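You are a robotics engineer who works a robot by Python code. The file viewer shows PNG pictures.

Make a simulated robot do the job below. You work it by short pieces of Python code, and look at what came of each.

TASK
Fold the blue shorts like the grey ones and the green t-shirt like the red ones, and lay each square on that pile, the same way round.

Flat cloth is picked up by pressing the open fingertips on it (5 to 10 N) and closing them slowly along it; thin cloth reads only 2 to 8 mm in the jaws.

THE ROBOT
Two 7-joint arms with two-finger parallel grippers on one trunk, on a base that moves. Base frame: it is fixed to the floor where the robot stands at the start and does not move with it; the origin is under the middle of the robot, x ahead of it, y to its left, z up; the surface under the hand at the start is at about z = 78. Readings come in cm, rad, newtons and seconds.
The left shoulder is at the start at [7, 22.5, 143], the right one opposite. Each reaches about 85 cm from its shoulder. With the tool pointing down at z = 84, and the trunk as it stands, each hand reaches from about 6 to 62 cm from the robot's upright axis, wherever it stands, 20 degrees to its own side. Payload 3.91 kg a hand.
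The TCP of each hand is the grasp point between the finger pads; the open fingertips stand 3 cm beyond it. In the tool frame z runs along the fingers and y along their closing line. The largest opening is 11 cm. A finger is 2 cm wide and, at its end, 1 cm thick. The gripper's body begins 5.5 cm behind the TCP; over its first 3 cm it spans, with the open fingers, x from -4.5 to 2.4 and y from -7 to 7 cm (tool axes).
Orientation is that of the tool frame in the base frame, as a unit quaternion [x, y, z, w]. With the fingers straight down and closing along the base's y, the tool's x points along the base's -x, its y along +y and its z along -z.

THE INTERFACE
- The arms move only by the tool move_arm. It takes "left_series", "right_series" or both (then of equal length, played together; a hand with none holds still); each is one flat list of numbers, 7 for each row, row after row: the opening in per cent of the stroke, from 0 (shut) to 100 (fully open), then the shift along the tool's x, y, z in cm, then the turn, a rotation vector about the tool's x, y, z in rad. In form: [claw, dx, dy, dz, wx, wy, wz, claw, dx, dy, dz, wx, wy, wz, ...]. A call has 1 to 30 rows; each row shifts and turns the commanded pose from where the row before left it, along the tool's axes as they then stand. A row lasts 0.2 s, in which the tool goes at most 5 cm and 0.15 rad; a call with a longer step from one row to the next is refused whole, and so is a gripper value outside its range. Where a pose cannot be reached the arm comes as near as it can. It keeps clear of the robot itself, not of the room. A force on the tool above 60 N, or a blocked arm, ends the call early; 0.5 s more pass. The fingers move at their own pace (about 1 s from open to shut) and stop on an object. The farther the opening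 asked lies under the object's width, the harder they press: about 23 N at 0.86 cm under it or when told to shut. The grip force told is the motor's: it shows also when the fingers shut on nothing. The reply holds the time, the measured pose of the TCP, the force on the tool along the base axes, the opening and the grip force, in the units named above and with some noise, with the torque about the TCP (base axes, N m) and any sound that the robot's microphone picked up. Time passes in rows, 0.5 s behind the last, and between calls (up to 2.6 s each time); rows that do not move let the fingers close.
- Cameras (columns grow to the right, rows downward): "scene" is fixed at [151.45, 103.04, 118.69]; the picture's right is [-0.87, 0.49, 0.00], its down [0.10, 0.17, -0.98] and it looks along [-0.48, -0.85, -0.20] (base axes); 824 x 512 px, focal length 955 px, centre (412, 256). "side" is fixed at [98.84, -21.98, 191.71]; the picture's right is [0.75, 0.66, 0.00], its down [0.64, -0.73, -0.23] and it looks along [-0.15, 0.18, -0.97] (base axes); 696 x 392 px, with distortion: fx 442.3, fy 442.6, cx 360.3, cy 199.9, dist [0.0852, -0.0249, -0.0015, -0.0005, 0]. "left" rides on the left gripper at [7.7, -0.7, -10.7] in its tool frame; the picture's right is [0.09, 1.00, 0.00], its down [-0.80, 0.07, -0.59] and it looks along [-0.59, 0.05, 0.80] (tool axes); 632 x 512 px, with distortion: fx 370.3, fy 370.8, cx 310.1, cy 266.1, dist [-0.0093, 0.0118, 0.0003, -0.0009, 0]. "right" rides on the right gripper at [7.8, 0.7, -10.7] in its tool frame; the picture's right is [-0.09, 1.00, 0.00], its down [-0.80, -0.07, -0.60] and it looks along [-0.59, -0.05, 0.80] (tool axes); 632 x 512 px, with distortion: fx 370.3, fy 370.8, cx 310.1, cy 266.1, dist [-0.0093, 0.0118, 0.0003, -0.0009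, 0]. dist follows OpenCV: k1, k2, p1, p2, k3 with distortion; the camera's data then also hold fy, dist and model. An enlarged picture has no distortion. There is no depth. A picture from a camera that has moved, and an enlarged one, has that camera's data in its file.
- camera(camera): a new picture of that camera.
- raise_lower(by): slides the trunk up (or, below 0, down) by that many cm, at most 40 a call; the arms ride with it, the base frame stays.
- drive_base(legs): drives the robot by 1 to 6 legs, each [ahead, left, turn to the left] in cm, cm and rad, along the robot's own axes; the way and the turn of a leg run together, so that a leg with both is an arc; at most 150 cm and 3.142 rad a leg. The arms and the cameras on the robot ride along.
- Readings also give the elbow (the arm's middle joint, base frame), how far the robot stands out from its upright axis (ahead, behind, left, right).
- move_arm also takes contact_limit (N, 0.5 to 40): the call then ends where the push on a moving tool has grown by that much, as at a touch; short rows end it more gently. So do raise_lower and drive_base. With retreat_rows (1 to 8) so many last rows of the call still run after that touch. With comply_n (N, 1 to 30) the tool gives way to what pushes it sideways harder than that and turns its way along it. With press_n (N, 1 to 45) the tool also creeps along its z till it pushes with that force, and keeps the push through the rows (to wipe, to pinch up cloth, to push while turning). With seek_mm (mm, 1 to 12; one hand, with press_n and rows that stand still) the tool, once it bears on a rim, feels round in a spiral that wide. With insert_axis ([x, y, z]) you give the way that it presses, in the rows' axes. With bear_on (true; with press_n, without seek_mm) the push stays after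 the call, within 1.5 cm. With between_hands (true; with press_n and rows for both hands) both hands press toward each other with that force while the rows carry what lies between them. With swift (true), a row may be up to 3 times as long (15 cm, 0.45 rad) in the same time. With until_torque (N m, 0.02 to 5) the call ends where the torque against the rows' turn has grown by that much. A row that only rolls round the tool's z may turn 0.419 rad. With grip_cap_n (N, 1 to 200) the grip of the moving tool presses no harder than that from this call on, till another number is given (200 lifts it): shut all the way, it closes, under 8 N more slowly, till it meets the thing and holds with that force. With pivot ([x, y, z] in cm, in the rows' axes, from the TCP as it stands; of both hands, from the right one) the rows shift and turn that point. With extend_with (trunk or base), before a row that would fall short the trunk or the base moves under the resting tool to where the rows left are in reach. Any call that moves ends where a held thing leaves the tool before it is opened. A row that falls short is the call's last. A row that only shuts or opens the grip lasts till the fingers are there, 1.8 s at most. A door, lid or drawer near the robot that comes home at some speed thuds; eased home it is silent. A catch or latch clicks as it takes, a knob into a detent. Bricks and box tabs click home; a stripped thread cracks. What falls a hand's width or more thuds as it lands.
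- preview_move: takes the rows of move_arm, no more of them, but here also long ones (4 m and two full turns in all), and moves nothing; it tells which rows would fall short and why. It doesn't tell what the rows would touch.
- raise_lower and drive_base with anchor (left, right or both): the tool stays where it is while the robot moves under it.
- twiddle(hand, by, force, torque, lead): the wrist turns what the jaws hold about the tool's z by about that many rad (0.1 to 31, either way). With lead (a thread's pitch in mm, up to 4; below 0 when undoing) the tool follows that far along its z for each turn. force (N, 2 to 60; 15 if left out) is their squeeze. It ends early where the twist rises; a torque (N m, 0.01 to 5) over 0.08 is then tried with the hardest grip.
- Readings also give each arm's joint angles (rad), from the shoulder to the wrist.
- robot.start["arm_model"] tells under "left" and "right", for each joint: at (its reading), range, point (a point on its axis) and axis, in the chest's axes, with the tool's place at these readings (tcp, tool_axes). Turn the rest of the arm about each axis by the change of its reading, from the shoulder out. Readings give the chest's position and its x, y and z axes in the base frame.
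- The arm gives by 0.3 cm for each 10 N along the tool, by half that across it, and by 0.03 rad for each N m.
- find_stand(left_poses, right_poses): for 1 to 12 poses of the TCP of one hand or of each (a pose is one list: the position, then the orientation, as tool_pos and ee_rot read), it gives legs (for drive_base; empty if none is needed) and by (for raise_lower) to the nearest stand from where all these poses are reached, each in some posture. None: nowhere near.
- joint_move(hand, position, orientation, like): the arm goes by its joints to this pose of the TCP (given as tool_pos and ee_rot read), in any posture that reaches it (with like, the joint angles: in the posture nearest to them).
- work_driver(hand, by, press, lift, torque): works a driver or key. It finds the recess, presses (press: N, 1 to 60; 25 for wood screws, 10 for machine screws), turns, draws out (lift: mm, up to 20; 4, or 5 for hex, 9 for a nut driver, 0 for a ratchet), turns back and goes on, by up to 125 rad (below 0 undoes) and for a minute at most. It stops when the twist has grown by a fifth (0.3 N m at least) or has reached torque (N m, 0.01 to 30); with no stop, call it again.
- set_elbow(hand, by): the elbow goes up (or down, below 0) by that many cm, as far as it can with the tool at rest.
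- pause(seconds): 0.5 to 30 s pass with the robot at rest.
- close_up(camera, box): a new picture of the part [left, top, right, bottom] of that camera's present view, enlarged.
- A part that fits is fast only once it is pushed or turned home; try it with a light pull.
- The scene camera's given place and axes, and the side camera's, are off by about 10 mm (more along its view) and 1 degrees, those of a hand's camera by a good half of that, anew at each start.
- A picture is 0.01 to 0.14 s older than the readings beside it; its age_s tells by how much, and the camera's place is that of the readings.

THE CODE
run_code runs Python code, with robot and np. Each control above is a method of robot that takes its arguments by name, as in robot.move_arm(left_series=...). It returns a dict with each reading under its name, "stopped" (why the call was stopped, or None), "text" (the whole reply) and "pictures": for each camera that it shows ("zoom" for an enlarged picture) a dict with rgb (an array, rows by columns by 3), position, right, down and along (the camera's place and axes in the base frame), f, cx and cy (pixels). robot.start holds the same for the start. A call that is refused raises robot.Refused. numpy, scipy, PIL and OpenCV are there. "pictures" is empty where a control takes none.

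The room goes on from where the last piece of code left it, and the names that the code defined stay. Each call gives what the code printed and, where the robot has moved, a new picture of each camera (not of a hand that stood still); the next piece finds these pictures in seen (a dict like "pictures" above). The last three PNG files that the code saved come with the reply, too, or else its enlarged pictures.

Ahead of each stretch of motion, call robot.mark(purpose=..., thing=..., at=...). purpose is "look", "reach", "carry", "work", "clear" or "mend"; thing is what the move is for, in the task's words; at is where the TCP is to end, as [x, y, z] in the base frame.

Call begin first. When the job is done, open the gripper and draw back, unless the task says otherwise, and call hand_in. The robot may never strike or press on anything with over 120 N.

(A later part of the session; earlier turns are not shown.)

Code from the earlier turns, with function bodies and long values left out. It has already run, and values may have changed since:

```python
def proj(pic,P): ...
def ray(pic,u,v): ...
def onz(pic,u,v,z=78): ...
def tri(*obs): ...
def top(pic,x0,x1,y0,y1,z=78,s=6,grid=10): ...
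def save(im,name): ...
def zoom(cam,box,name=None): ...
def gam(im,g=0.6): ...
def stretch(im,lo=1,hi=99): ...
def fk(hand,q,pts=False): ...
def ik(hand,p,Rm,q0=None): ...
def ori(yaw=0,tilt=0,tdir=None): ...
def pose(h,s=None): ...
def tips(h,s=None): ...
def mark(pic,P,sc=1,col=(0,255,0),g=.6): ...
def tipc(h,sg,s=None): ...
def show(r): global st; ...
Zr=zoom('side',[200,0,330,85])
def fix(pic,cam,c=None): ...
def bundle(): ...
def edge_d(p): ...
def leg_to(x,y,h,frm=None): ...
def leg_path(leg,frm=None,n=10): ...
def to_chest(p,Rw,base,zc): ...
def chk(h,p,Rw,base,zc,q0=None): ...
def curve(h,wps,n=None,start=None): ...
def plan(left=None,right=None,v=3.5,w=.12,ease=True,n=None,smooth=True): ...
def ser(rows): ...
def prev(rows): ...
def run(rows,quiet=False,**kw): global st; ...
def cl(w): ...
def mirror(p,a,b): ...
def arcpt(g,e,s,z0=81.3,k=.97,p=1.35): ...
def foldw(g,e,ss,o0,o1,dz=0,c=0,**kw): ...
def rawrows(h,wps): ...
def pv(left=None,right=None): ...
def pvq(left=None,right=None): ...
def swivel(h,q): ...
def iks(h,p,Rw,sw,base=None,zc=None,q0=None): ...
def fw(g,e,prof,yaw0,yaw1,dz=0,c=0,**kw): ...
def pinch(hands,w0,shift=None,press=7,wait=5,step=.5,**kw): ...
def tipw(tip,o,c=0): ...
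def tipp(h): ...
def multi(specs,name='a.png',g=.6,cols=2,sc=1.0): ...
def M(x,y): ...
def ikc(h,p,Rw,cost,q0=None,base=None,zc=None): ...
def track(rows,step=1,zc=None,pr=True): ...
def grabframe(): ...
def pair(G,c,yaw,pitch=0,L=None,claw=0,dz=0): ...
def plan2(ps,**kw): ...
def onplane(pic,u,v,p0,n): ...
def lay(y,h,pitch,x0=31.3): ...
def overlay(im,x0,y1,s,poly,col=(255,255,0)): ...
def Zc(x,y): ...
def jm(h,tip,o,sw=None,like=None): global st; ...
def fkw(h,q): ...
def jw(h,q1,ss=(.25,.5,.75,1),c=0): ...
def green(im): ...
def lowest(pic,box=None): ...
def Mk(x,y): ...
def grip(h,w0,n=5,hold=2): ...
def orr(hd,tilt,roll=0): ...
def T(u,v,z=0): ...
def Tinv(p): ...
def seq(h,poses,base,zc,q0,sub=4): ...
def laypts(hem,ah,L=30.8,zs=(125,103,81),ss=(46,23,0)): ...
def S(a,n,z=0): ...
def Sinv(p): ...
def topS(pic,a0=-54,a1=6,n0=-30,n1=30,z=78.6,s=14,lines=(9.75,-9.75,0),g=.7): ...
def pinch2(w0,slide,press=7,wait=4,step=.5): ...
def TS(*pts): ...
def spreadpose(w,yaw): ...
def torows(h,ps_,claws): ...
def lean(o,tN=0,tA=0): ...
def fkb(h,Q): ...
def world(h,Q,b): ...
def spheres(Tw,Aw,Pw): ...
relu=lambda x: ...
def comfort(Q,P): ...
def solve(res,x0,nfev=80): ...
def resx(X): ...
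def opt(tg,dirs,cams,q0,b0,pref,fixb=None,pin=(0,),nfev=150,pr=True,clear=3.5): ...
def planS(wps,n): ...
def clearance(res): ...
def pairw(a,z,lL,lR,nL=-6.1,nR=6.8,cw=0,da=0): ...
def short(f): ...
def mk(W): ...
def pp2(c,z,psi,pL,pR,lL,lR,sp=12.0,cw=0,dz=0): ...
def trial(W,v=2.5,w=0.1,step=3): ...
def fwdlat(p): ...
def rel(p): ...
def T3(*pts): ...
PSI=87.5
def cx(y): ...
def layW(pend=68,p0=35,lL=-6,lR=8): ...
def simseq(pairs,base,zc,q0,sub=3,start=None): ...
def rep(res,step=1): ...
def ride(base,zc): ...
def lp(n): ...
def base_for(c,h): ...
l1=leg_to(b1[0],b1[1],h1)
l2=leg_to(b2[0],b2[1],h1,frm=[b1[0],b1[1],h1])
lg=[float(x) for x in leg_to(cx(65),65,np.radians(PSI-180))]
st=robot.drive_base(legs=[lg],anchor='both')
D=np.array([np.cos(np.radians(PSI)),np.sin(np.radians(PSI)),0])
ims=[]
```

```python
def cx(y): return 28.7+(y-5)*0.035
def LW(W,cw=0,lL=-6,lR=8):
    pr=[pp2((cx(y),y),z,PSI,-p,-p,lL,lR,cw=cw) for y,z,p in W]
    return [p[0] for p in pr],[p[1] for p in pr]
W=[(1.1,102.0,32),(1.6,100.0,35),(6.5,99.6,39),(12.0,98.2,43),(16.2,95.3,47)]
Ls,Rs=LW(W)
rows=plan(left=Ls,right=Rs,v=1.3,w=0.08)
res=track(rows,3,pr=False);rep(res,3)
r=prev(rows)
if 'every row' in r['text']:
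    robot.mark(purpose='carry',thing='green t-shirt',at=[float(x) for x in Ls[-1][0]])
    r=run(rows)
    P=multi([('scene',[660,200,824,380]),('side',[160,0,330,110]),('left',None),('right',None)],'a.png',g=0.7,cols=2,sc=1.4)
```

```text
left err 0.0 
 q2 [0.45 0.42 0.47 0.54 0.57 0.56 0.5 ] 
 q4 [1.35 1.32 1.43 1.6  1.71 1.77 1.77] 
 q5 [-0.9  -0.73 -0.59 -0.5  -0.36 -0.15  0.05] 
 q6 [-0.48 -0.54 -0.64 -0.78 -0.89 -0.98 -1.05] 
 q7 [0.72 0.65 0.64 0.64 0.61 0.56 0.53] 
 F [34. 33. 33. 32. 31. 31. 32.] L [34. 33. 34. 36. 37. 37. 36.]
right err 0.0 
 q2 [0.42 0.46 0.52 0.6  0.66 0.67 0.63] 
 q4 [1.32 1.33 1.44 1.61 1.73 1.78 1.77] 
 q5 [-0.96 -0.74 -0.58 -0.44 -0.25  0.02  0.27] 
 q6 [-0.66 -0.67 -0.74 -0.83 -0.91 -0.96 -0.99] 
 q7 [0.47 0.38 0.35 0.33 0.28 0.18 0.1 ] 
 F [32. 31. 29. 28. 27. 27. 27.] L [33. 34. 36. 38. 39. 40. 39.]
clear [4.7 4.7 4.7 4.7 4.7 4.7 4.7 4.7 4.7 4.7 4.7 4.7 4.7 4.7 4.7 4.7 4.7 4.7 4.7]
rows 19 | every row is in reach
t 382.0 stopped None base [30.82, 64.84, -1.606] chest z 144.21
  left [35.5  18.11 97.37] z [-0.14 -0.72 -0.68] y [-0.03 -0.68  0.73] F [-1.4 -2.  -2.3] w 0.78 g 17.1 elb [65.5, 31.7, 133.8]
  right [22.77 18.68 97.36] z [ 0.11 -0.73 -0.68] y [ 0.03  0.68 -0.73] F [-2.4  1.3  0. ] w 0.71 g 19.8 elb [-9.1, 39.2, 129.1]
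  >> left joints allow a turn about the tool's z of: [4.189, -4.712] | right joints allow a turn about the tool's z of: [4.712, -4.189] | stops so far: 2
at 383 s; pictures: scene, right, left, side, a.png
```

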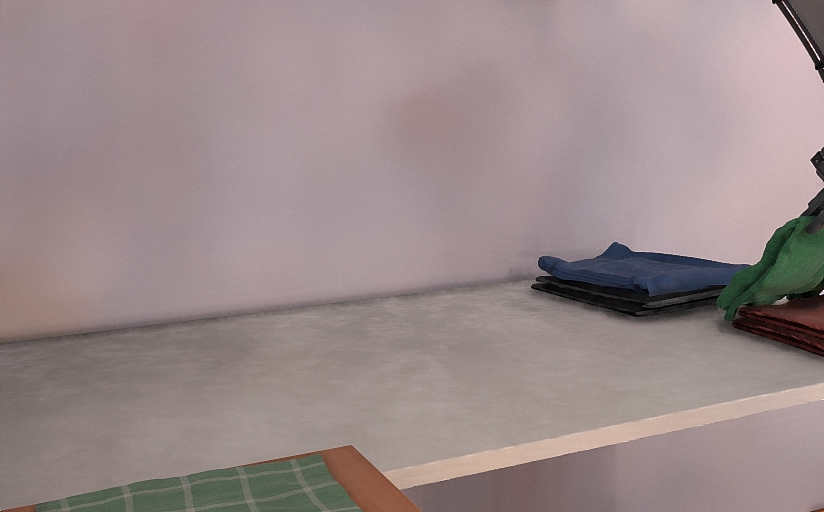

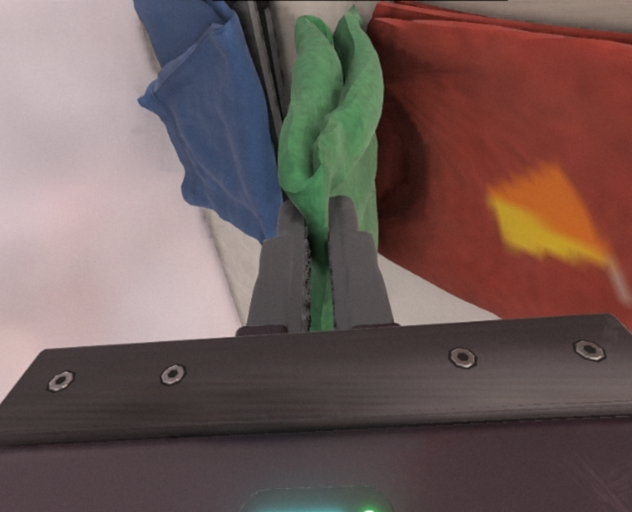

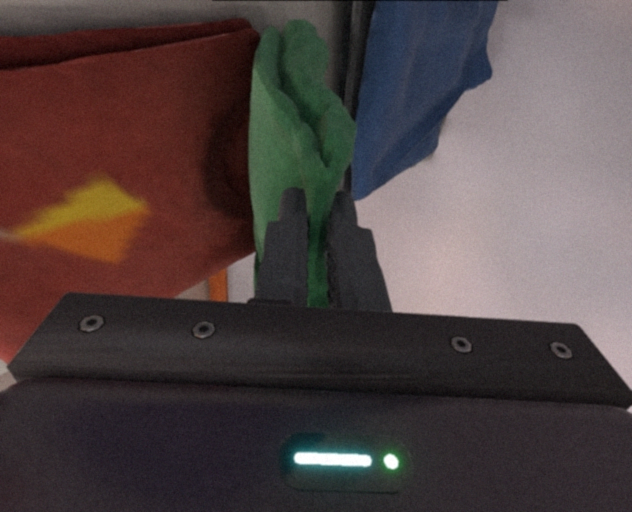

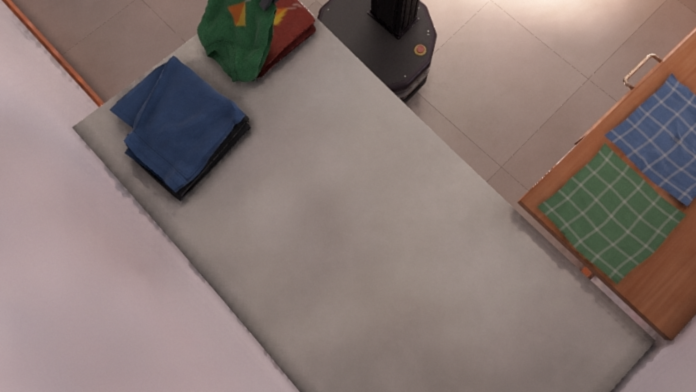

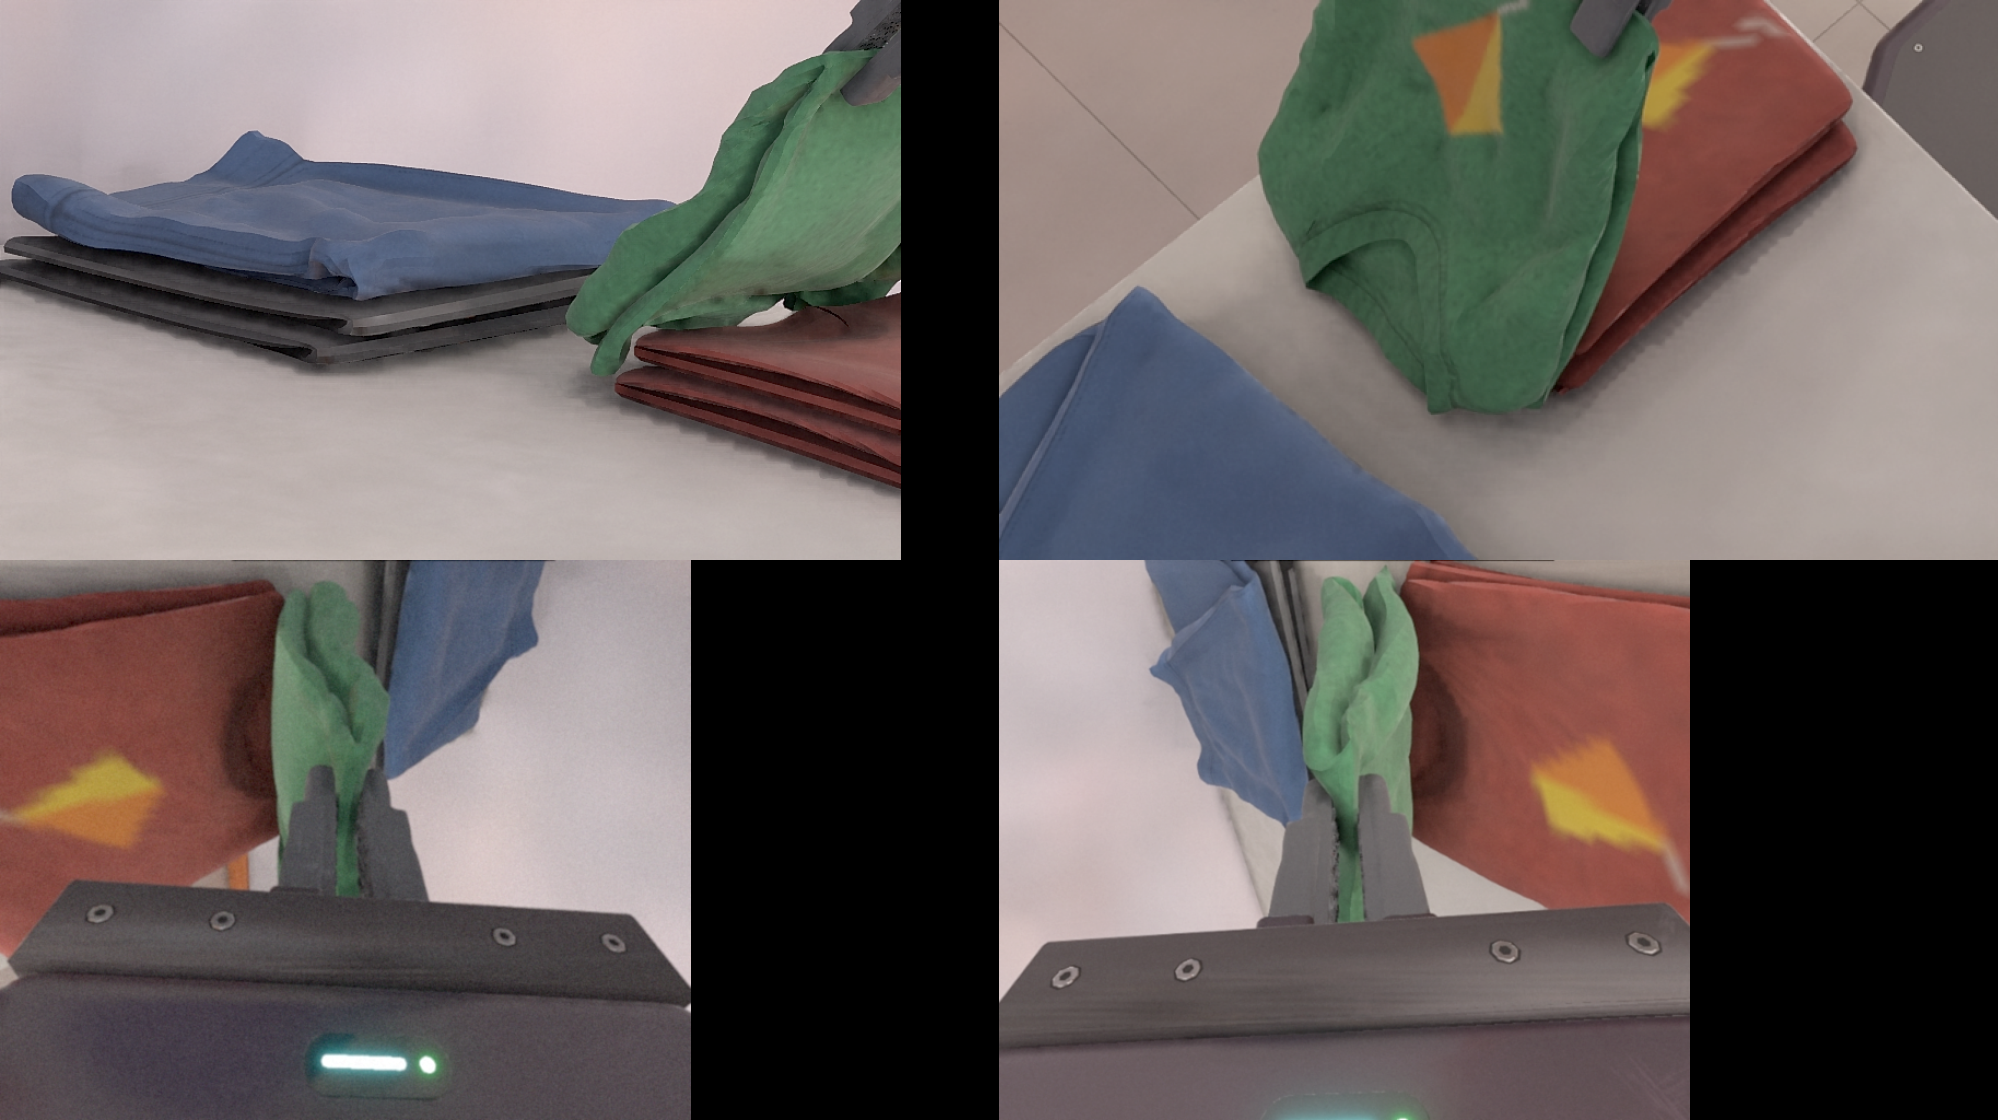

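```python
W=[(20.6,91.6,53),(24.0,87.6,60)]
Ls,Rs=LW(W)
rows=plan(left=Ls,right=Rs,v=1.3,w=0.08)
res=track(rows,3,pr=False);rep(res,3)
r=prev(rows)
if 'every row' in r['text']:
    robot.mark(purpose='carry',thing='green t-shirt',at=[float(x) for x in Ls[-1][0]])
    r=run(rows)
    P=multi([('scene',[690,240,824,370]),('side',[170,0,330,100]),('left',None),('right',None)],'a.png',g=0.7,cols=2,sc=1.4)
    Zs=P[1]
    a=gam(top(Zs,12,46,-3,33,z=82.3,s=18,grid=5),0.7)
    b=gam(top(fix(Zr,'side'),12,46,-3,33,z=81.3,s=18,grid=5),0.7)
    save(np.hstack([a,b]),'b.png')
```

```text
left err 0.0 
 q2 [0.49 0.35 0.31 0.26] 
 q4 [1.77 1.73 1.61 1.42] 
 q5 [0.11 0.35 0.82 1.14] 
 q6 [-1.06 -1.15 -1.17 -1.12] 
 q7 [ 0.5   0.5   0.14 -0.13] 
 F [32. 33. 31. 28.] L [35. 32. 31. 29.]
right err 0.0 
 q2 [0.63 0.53 0.41 0.29] 
 q4 [1.77 1.71 1.6  1.42] 
 q5 [0.33 0.65 0.94 1.16] 
 q6 [-0.99 -1.02 -1.04 -1.05] 
 q7 [ 0.06 -0.04 -0.11 -0.17] 
 F [27. 28. 28. 27.] L [39. 36. 33. 30.]
clear [4.7 4.7 4.7 4.7 4.7 4.7 4.7 4.7 4.7 4.7 4.7]
rows 11 | every row is in reach
t 385.1 stopped None base [30.82, 64.84, -1.606] chest z 144.18
  left [35.72 26.35 89.03] z [-0.14 -0.85 -0.5 ] y [-0.02 -0.5   0.86] F [ 0.   0.2 -4.2] w 0.78 g 16.5 elb [58.6, 36.8, 122.7]
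  right [23.06 26.82 89.06] z [ 0.1  -0.86 -0.49] y [ 0.02  0.5  -0.87] F [-1.4  1.4 -0.2] w 0.71 g 20.1 elb [-2.0, 43.0, 120.6]
  >> left joints allow a turn about the tool's z of: [2.793, -4.538] | right joints allow a turn about the tool's z of: [4.538, -2.793] | stops so far: 2
at 386 s; pictures: scene, right, left, side, a.png, b.png
```

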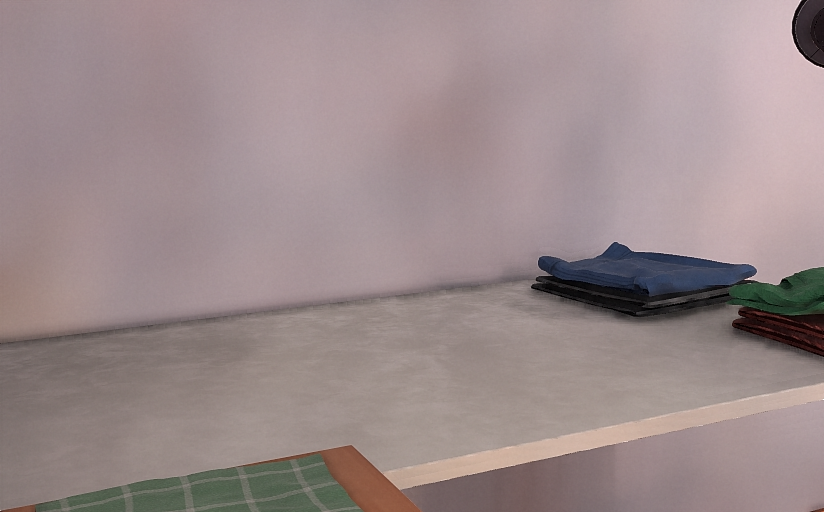

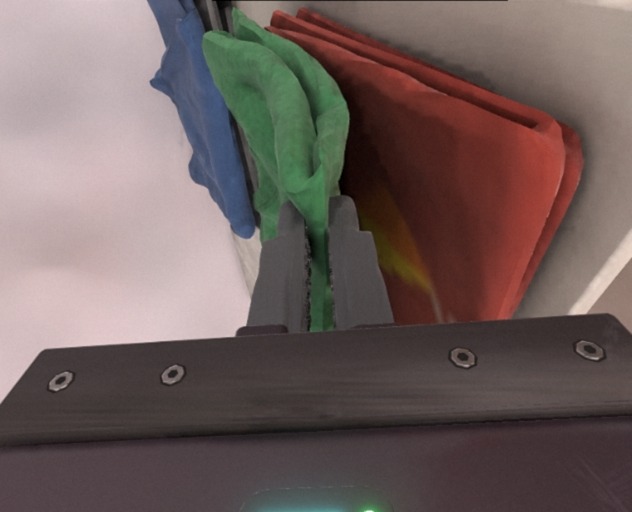

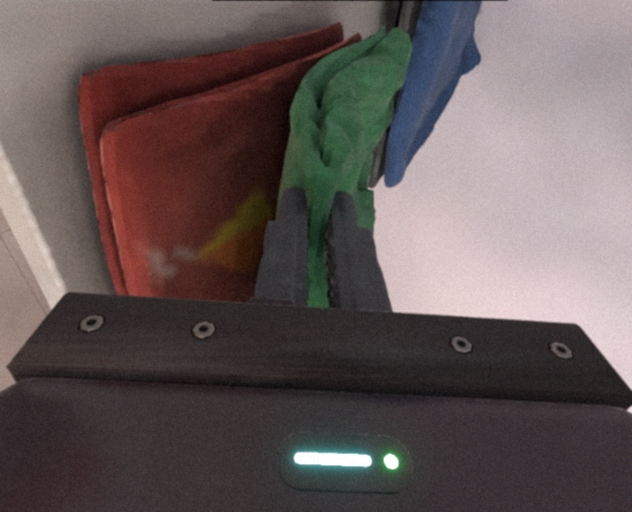

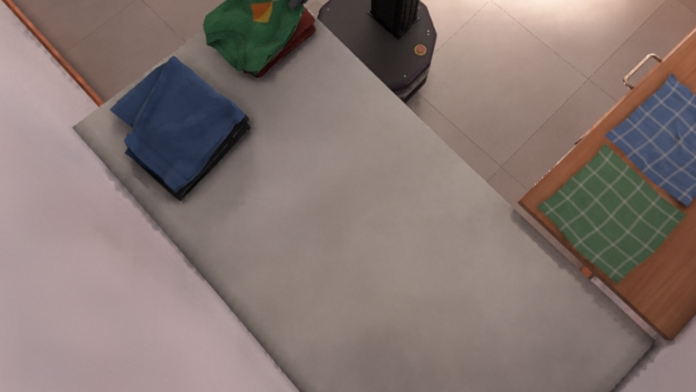

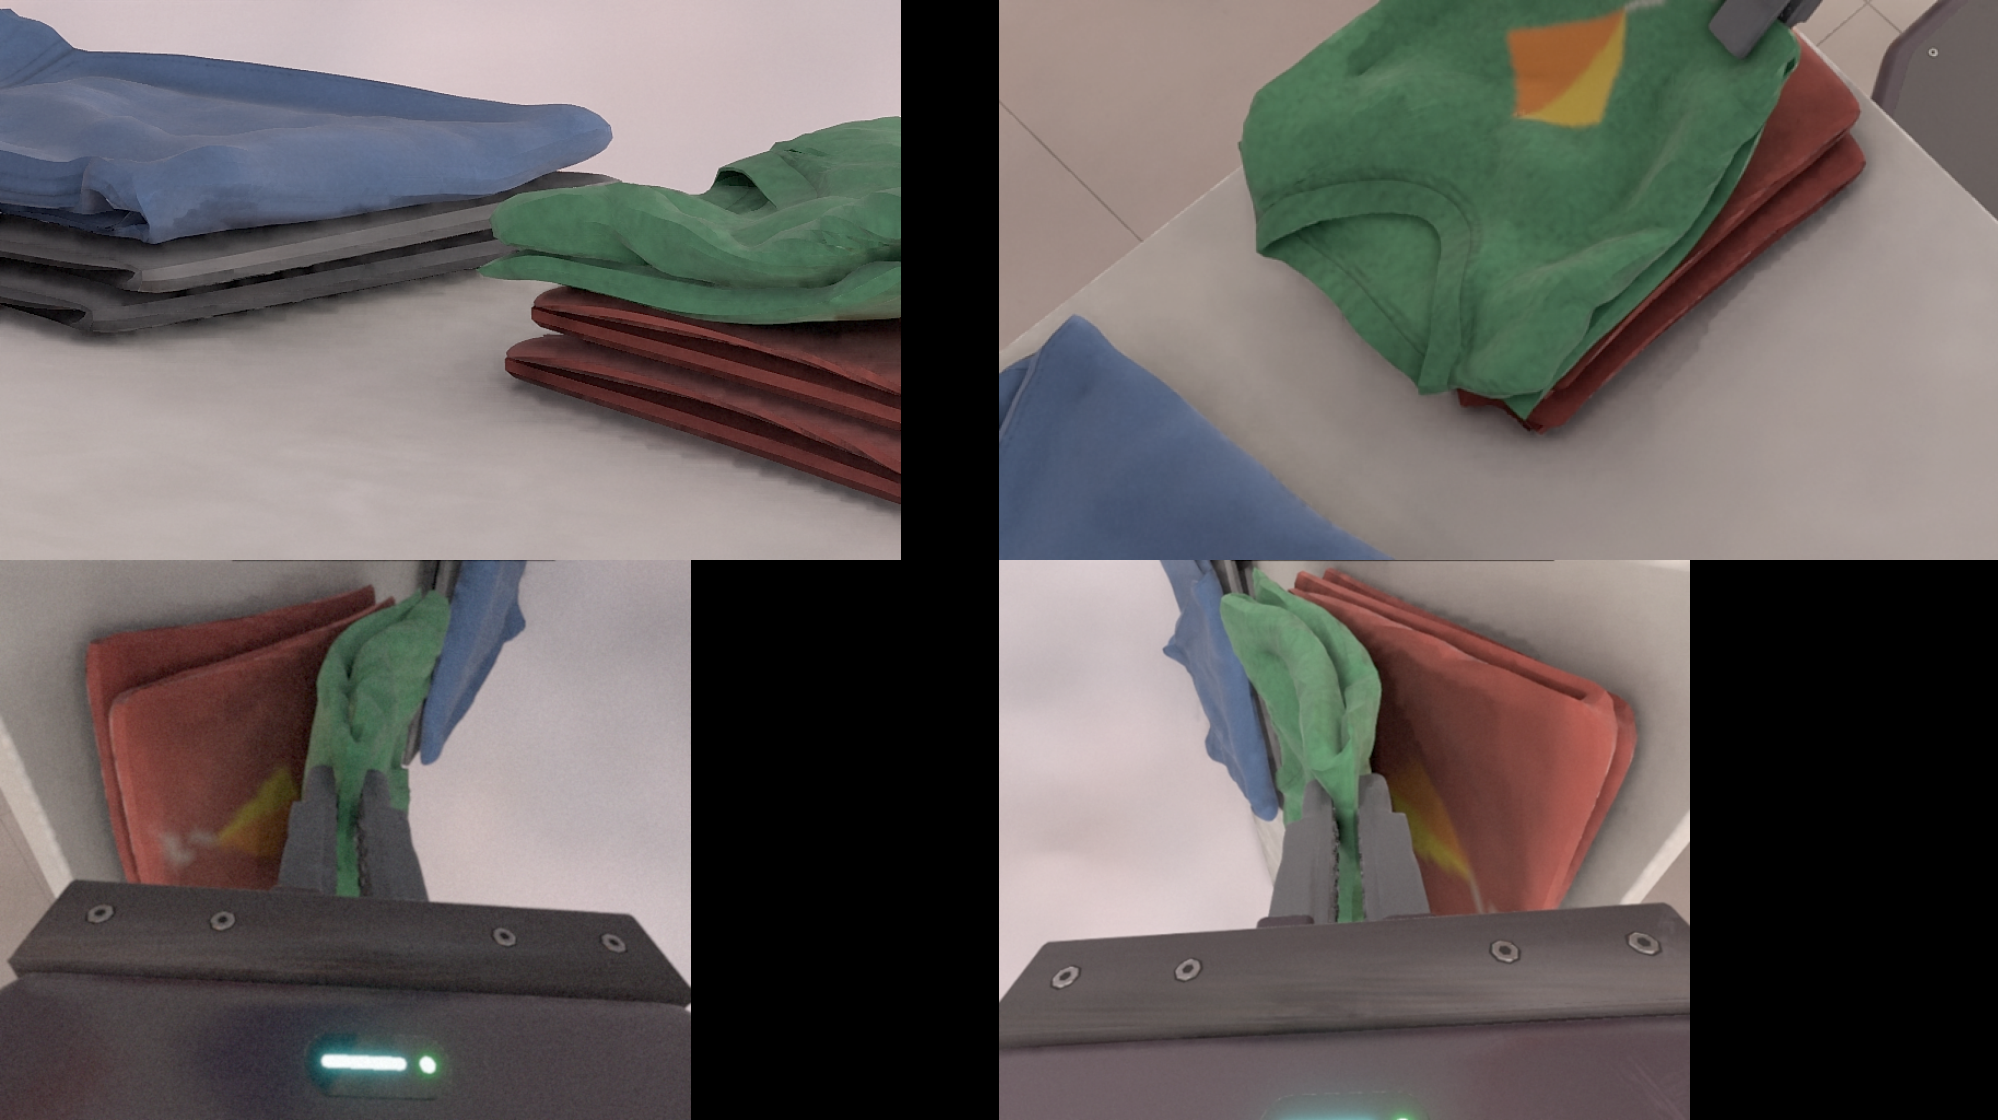

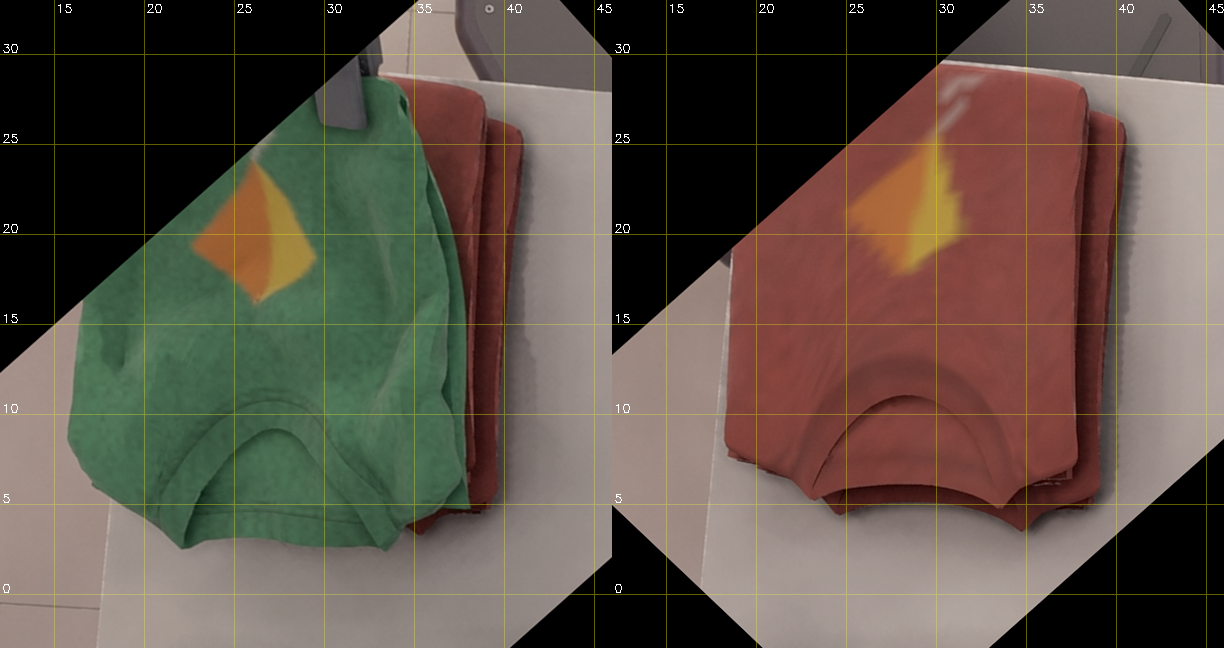

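```python
print('red fold +x top');T3((115,705),(1858,110))
print('red fold +x low');T3((92,645),(1864,160))
for z in (80.5,81): print('red fold -x',onz(*M(1612,715),z=z))
print('green neck +x');T3((1422,392),(500,212))
print('green neck -x');T3((1260,252),(722,172))
print('green hem +x');T3((1526,417),(481,270),(420,592))
print('green fold +x');T3((1790,68),(355,742))
print('green shoulder -x');T3((1242,148),(1228,598))
print(tipp('left'),tipp('right'))
ims=[]
for p in P[2:]:
    ims.append(gam(top(p,12,46,-3,35,z=81.0,s=18,grid=5),0.7))
save(np.hstack(ims),'b.png')
```

```text
red fold +x top
[38.2 28.1 81.1] [  6.9  27.  -24.2] [0.19 0.19]
red fold +x low
[39.3 27.1 79.2] [  8.1  26.  -26.1] [0.19 0.19]
red fold -x [20.78 28.9  80.5 ]
red fold -x [20.54 29.15 81.  ]
green neck +x
[34.2  2.2 83.3] [  4.1   0.9 -22. ] [0.16 0.16]
green neck -x
[22.8  2.5 83.3] [ -7.3   0.6 -22. ] [0.12 0.12]
green hem +x
[38.1  4.9 82.1] [  7.9   3.7 -23.2] [0.14 0.11 0.09]
green fold +x
[37.9 24.6 88. ] [  6.8  23.4 -17.3] [0.01 0.01]
green shoulder -x
[19.2  5.4 84.7] [-11.    3.4 -20.6] [0.04 0.04]
[35.29 23.79 87.53] [23.37 24.23 87.58]
at 386 s; pictures: b.png
```

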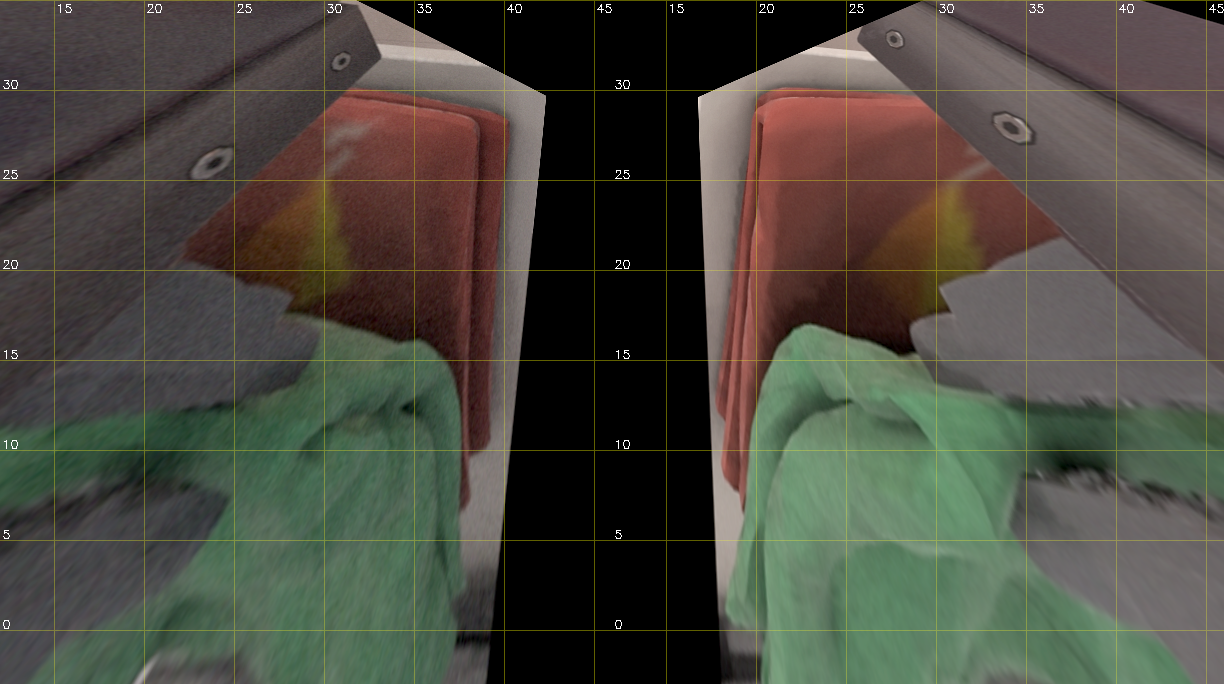

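```python
def LW2(W,cw=0,lL=-6,lR=8):
    pr=[pp2((x,y),z,PSI,-p,-p,lL,lR,cw=cw) for x,y,z,p in W]
    return [p[0] for p in pr],[p[1] for p in pr]
Ls,Rs=LW2([(29.7,26.2,85.6,64),(29.95,27.5,83.7,68)])
rows=plan(left=Ls,right=Rs,v=0.9,w=0.06)
res=track(rows,3,pr=False);rep(res,3)
r=prev(rows)
if 'every row' in r['text']:
    robot.mark(purpose='carry',thing='green t-shirt',at=[float(x) for x in Ls[-1][0]])
    r=run(rows)
    P=multi([('scene',[690,240,824,370]),('side',[170,0,330,100]),('left',None),('right',None)],'a.png',g=0.7,cols=2,sc=1.4)
    a=gam(top(P[1],12,46,-3,33,z=83.3,s=18,grid=5),0.7)
    b=gam(top(fix(Zr,'side'),12,46,-3,33,z=81.1,s=18,grid=5),0.7)
    save(np.hstack([a,b]),'b.png')
```

```text
left err 0.0 
 q2 [0.24 0.2  0.15] 
 q4 [1.37 1.23 1.03] 
 q5 [1.2  1.32 1.38] 
 q6 [-1.1  -1.06 -1.01] 
 q7 [-0.17 -0.25 -0.24] 
 F [27. 24. 21.] L [29. 27. 26.]
right err 0.0 
 q2 [0.37 0.3  0.22] 
 q4 [1.37 1.23 1.03] 
 q5 [1.2  1.3  1.35] 
 q6 [-0.87 -0.84 -0.8 ] 
 q7 [-0.38 -0.39 -0.36] 
 F [23. 21. 18.] L [32. 30. 27.]
clear [4.7 4.7 4.7 4.7 4.7 4.7 4.7 4.7]
rows 8 | every row is in reach
t 388.1 stopped None base [30.82, 64.84, -1.606] chest z 144.22
  left [36.41 29.89 84.78] z [-0.15 -0.92 -0.37] y [-0.02 -0.37  0.93] F [-1.8 -1.3 -2.5] w 0.78 g 17.0 elb [57.0, 45.2, 116.9]
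  right [23.7  30.54 84.8 ] z [ 0.1  -0.92 -0.37] y [ 0.02  0.38 -0.93] F [-3.1 -0.2 -0.1] w 0.71 g 20.5 elb [1.8, 51.1, 115.8]
  >> left joints allow a turn about the tool's z of: [2.618, -4.538] | right joints allow a turn about the tool's z of: [4.538, -2.618] | stops so far: 2
at 388 s; pictures: scene, right, left, side, a.png, b.png
```

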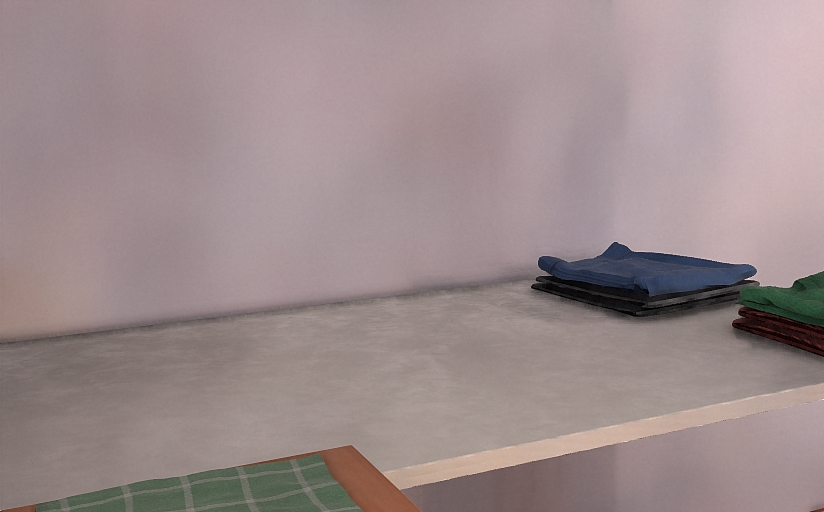

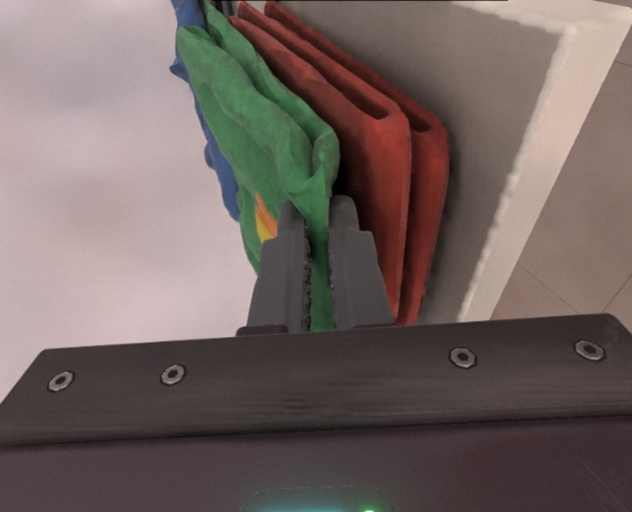

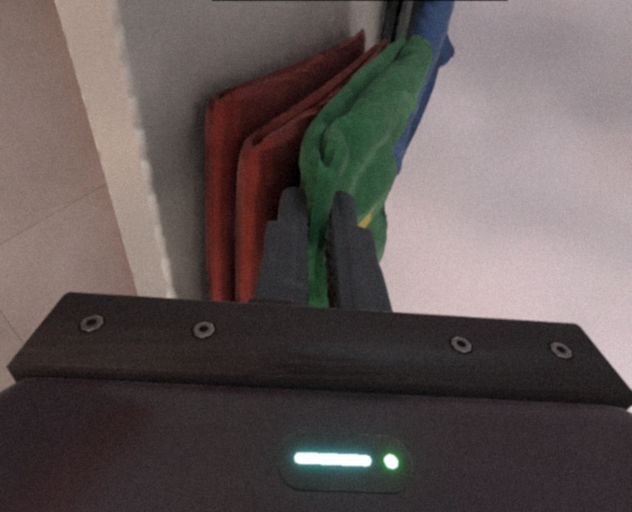

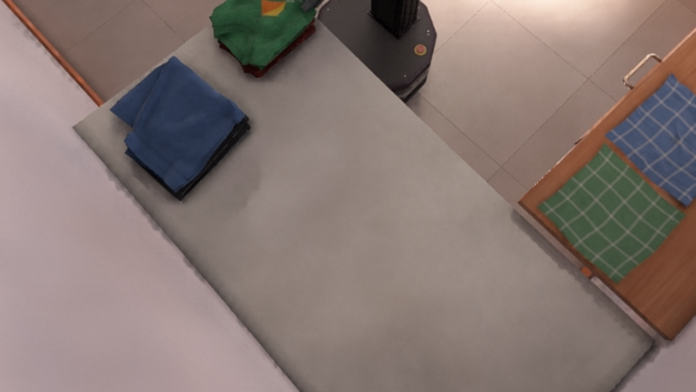

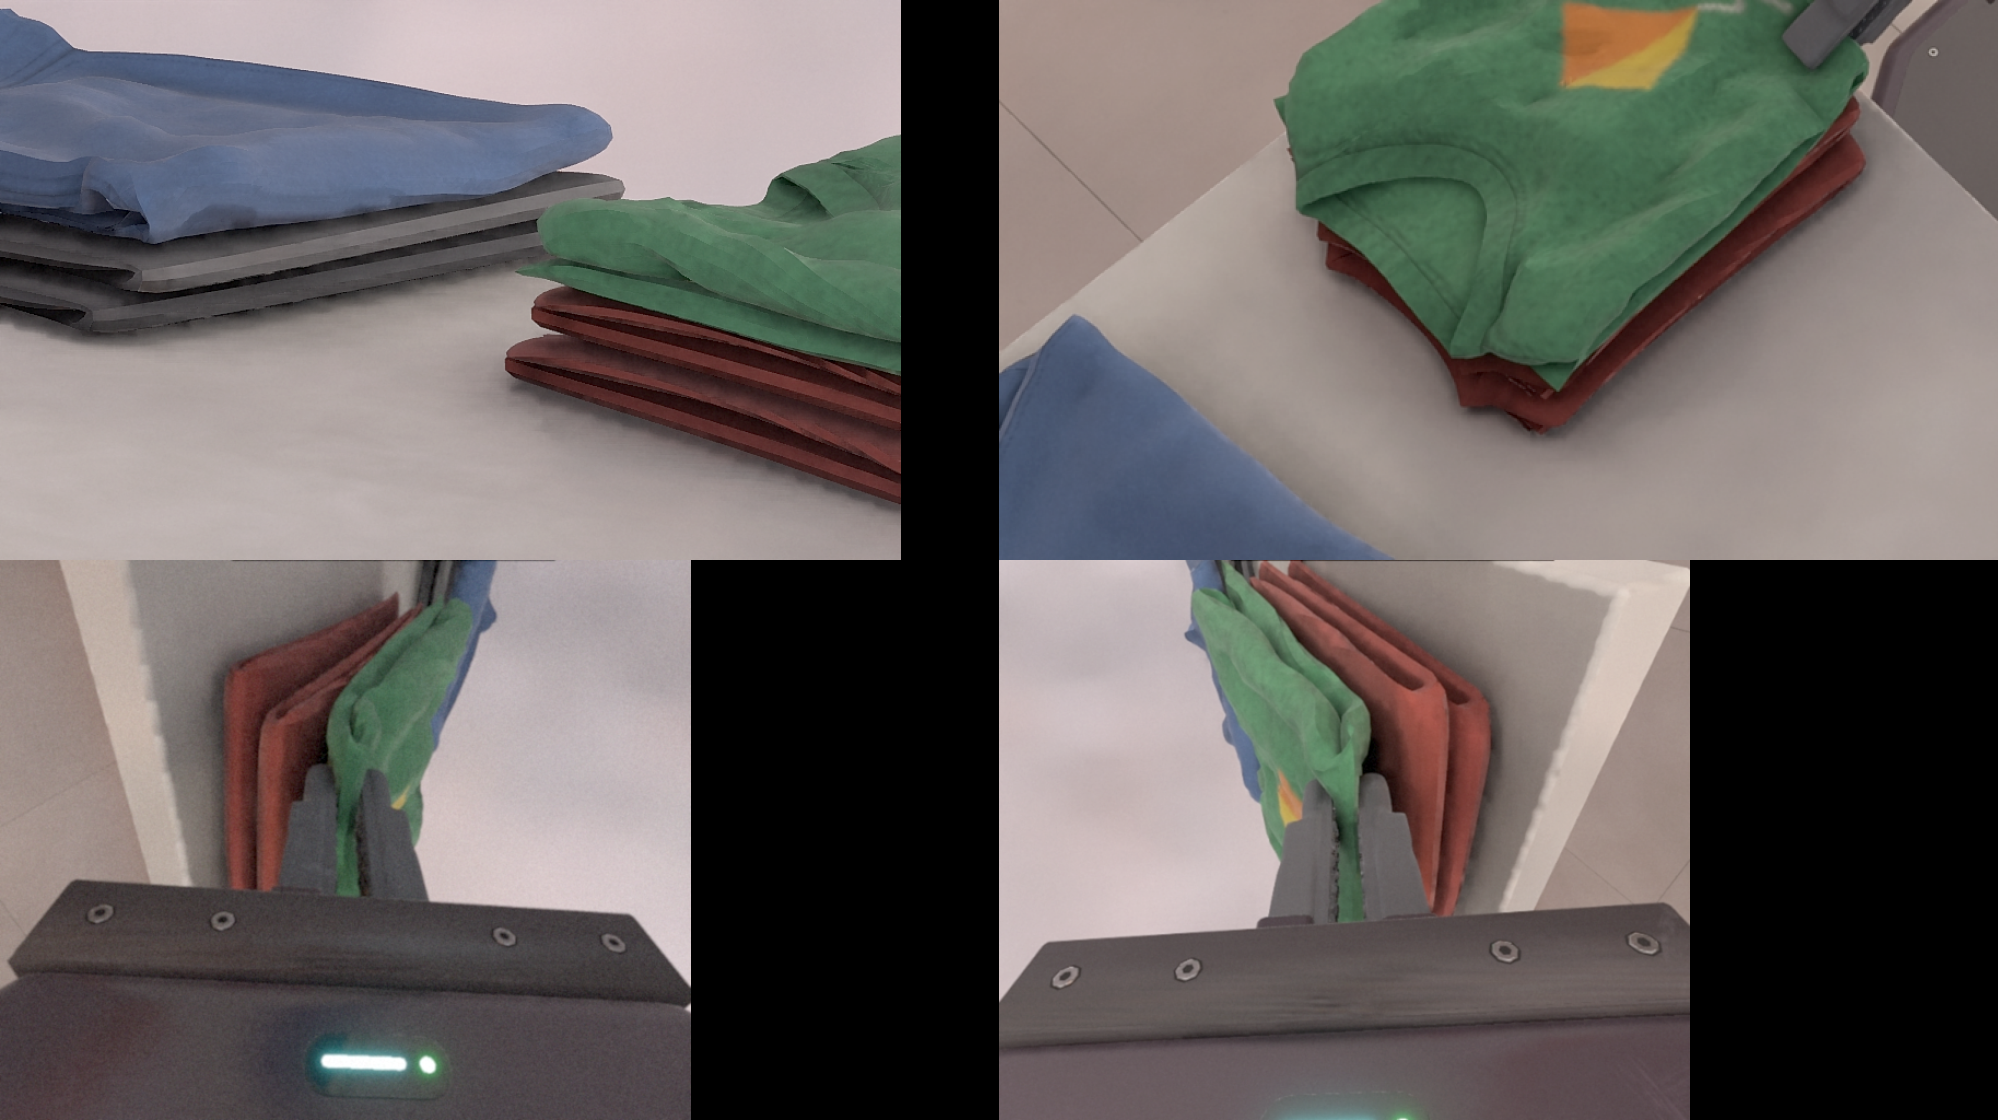

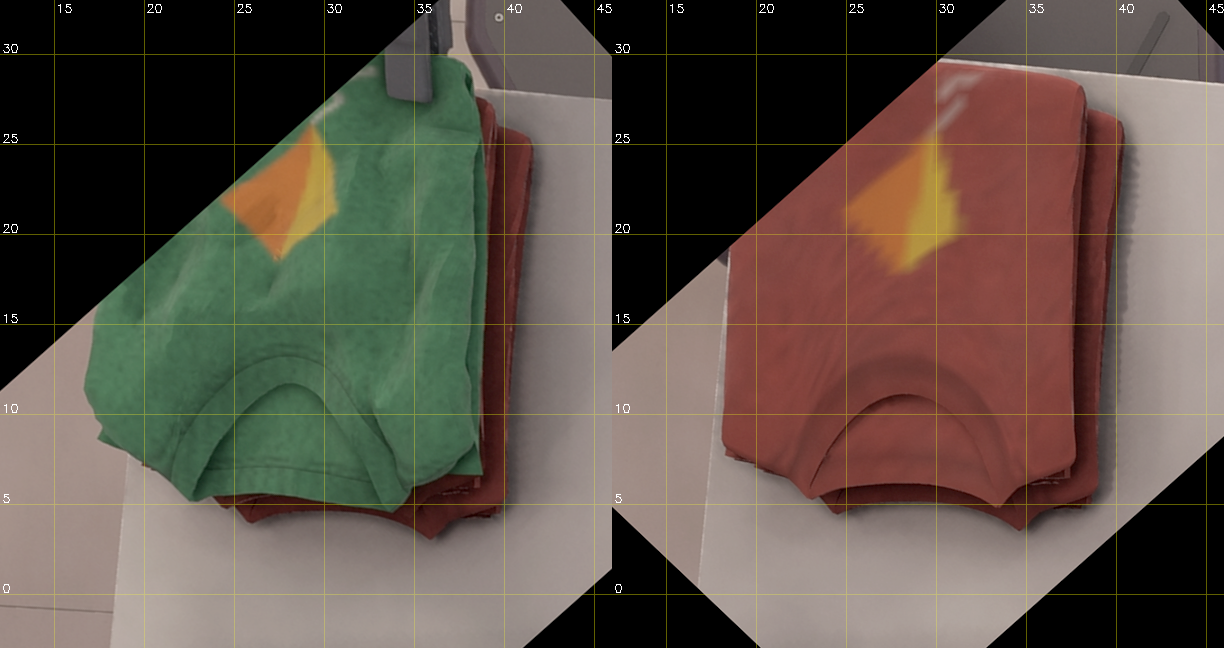

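```python
Ls,Rs=LW2([(29.95,27.5,83.9,68)],cw=cl(2.8))
r1={h:np.array(torows(h,[(w[0][0],w[0][1])]*4,[cl(1.6),cl(2.8),cl(2.8),cl(2.8)])) for h,w in (('left',Ls),('right',Rs))}
print(r1)
robot.mark(purpose='clear',thing='green t-shirt',at=[36.7,37.0,86.0])
r=run(r1,quiet=True)
print(st['left_grip_width'],st['right_grip_width'],st['left_ft_force'],st['right_ft_force'])
Ls,Rs=LW2([(30.05,30.0,83.8,68),(30.15,32.5,83.9,67),(30.2,34.5,85.5,63)],cw=cl(2.8))
rows=plan(left=Ls,right=Rs,v=1.0,w=0.08)
res=track(rows,3,pr=False);rep(res,3)
r=prev(rows)
if 'every row' in r['text']:
    r=run(rows)
    P=multi([('scene',[690,240,824,370]),('side',[170,0,330,100]),('left',None),('right',None)],'a.png',g=0.7,cols=2,sc=1.4)
    a=gam(top(P[1],12,46,-3,33,z=83.3,s=18,grid=5),0.7)
    b=gam(top(fix(Zr,'side'),12,46,-3,33,z=81.1,s=18,grid=5),0.7)
    save(np.hstack([a,b]),'b.png')
```

```text
{'left': array([[14.55, -0.05,  0.19, -0.17,  0.01,  0.  , -0.  ],
       [25.45,  0.  ,  0.  ,  0.  ,  0.  ,  0.  ,  0.  ],
       [25.45,  0.  ,  0.  ,  0.  ,  0.  ,  0.  ,  0.  ],
       [25.45,  0.  ,  0.  ,  0.  ,  0.  ,  0.  ,  0.  ]]), 'right': array([[14.55,  0.03, -0.2 , -0.08,  0.  , -0.  , -0.  ],
       [25.45,  0.  ,  0.  ,  0.  ,  0.  ,  0.  ,  0.  ],
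       [25.45,  0.  ,  0.  ,  0.  ,  0.  ,  0.  ,  0.  ],
       [25.45,  0.  ,  0.  ,  0.  ,  0.  ,  0.  ,  0.  ]])}
2.73 2.79 [-1.1, -1.9, -2.4] [-3.9, 3.2, 0.9]
left err 0.0 
 q2 [0.2  0.22 0.3 ] 
 q4 [1.01 1.02 1.14] 
 q5 [1.4  1.45 1.45] 
 q6 [-0.84 -0.75 -0.63] 
 q7 [-0.36 -0.46 -0.59] 
 F [18. 16. 13.] L [27. 28. 30.]
right err 0.0 
 q2 [0.26 0.26 0.3 ] 
 q4 [1.03 1.04 1.14] 
 q5 [1.32 1.38 1.42] 
 q6 [-0.56 -0.56 -0.58] 
 q7 [-0.5  -0.53 -0.59] 
 F [14. 13. 13.] L [29. 29. 30.]
clear [4.8 4.7 4.7 4.7 4.7 4.7 4.7 4.7 4.7]
rows 9 | every row is in reach
t 392.6 stopped None base [30.82, 64.84, -1.606] chest z 144.23
  left [36.68 36.86 86.81] z [-0.14 -0.88 -0.45] y [-0.01 -0.46  0.89] F [-1.5 -1.8 -5.3] w 2.76 g 0.1 elb [61.6, 50.9, 116.1]
  right [23.87 37.39 86.8 ] z [ 0.1  -0.89 -0.45] y [ 0.02  0.45 -0.89] F [-2.2  1.2  0.3] w 2.82 g 0.0 elb [-1.5, 57.7, 115.8]
  >> left joints allow a turn about the tool's z of: [2.269, -4.712] | right joints allow a turn about the tool's z of: [4.712, -2.269] | stops so far: 2
at 393 s; pictures: scene, right, left, side, a.png, b.png
```

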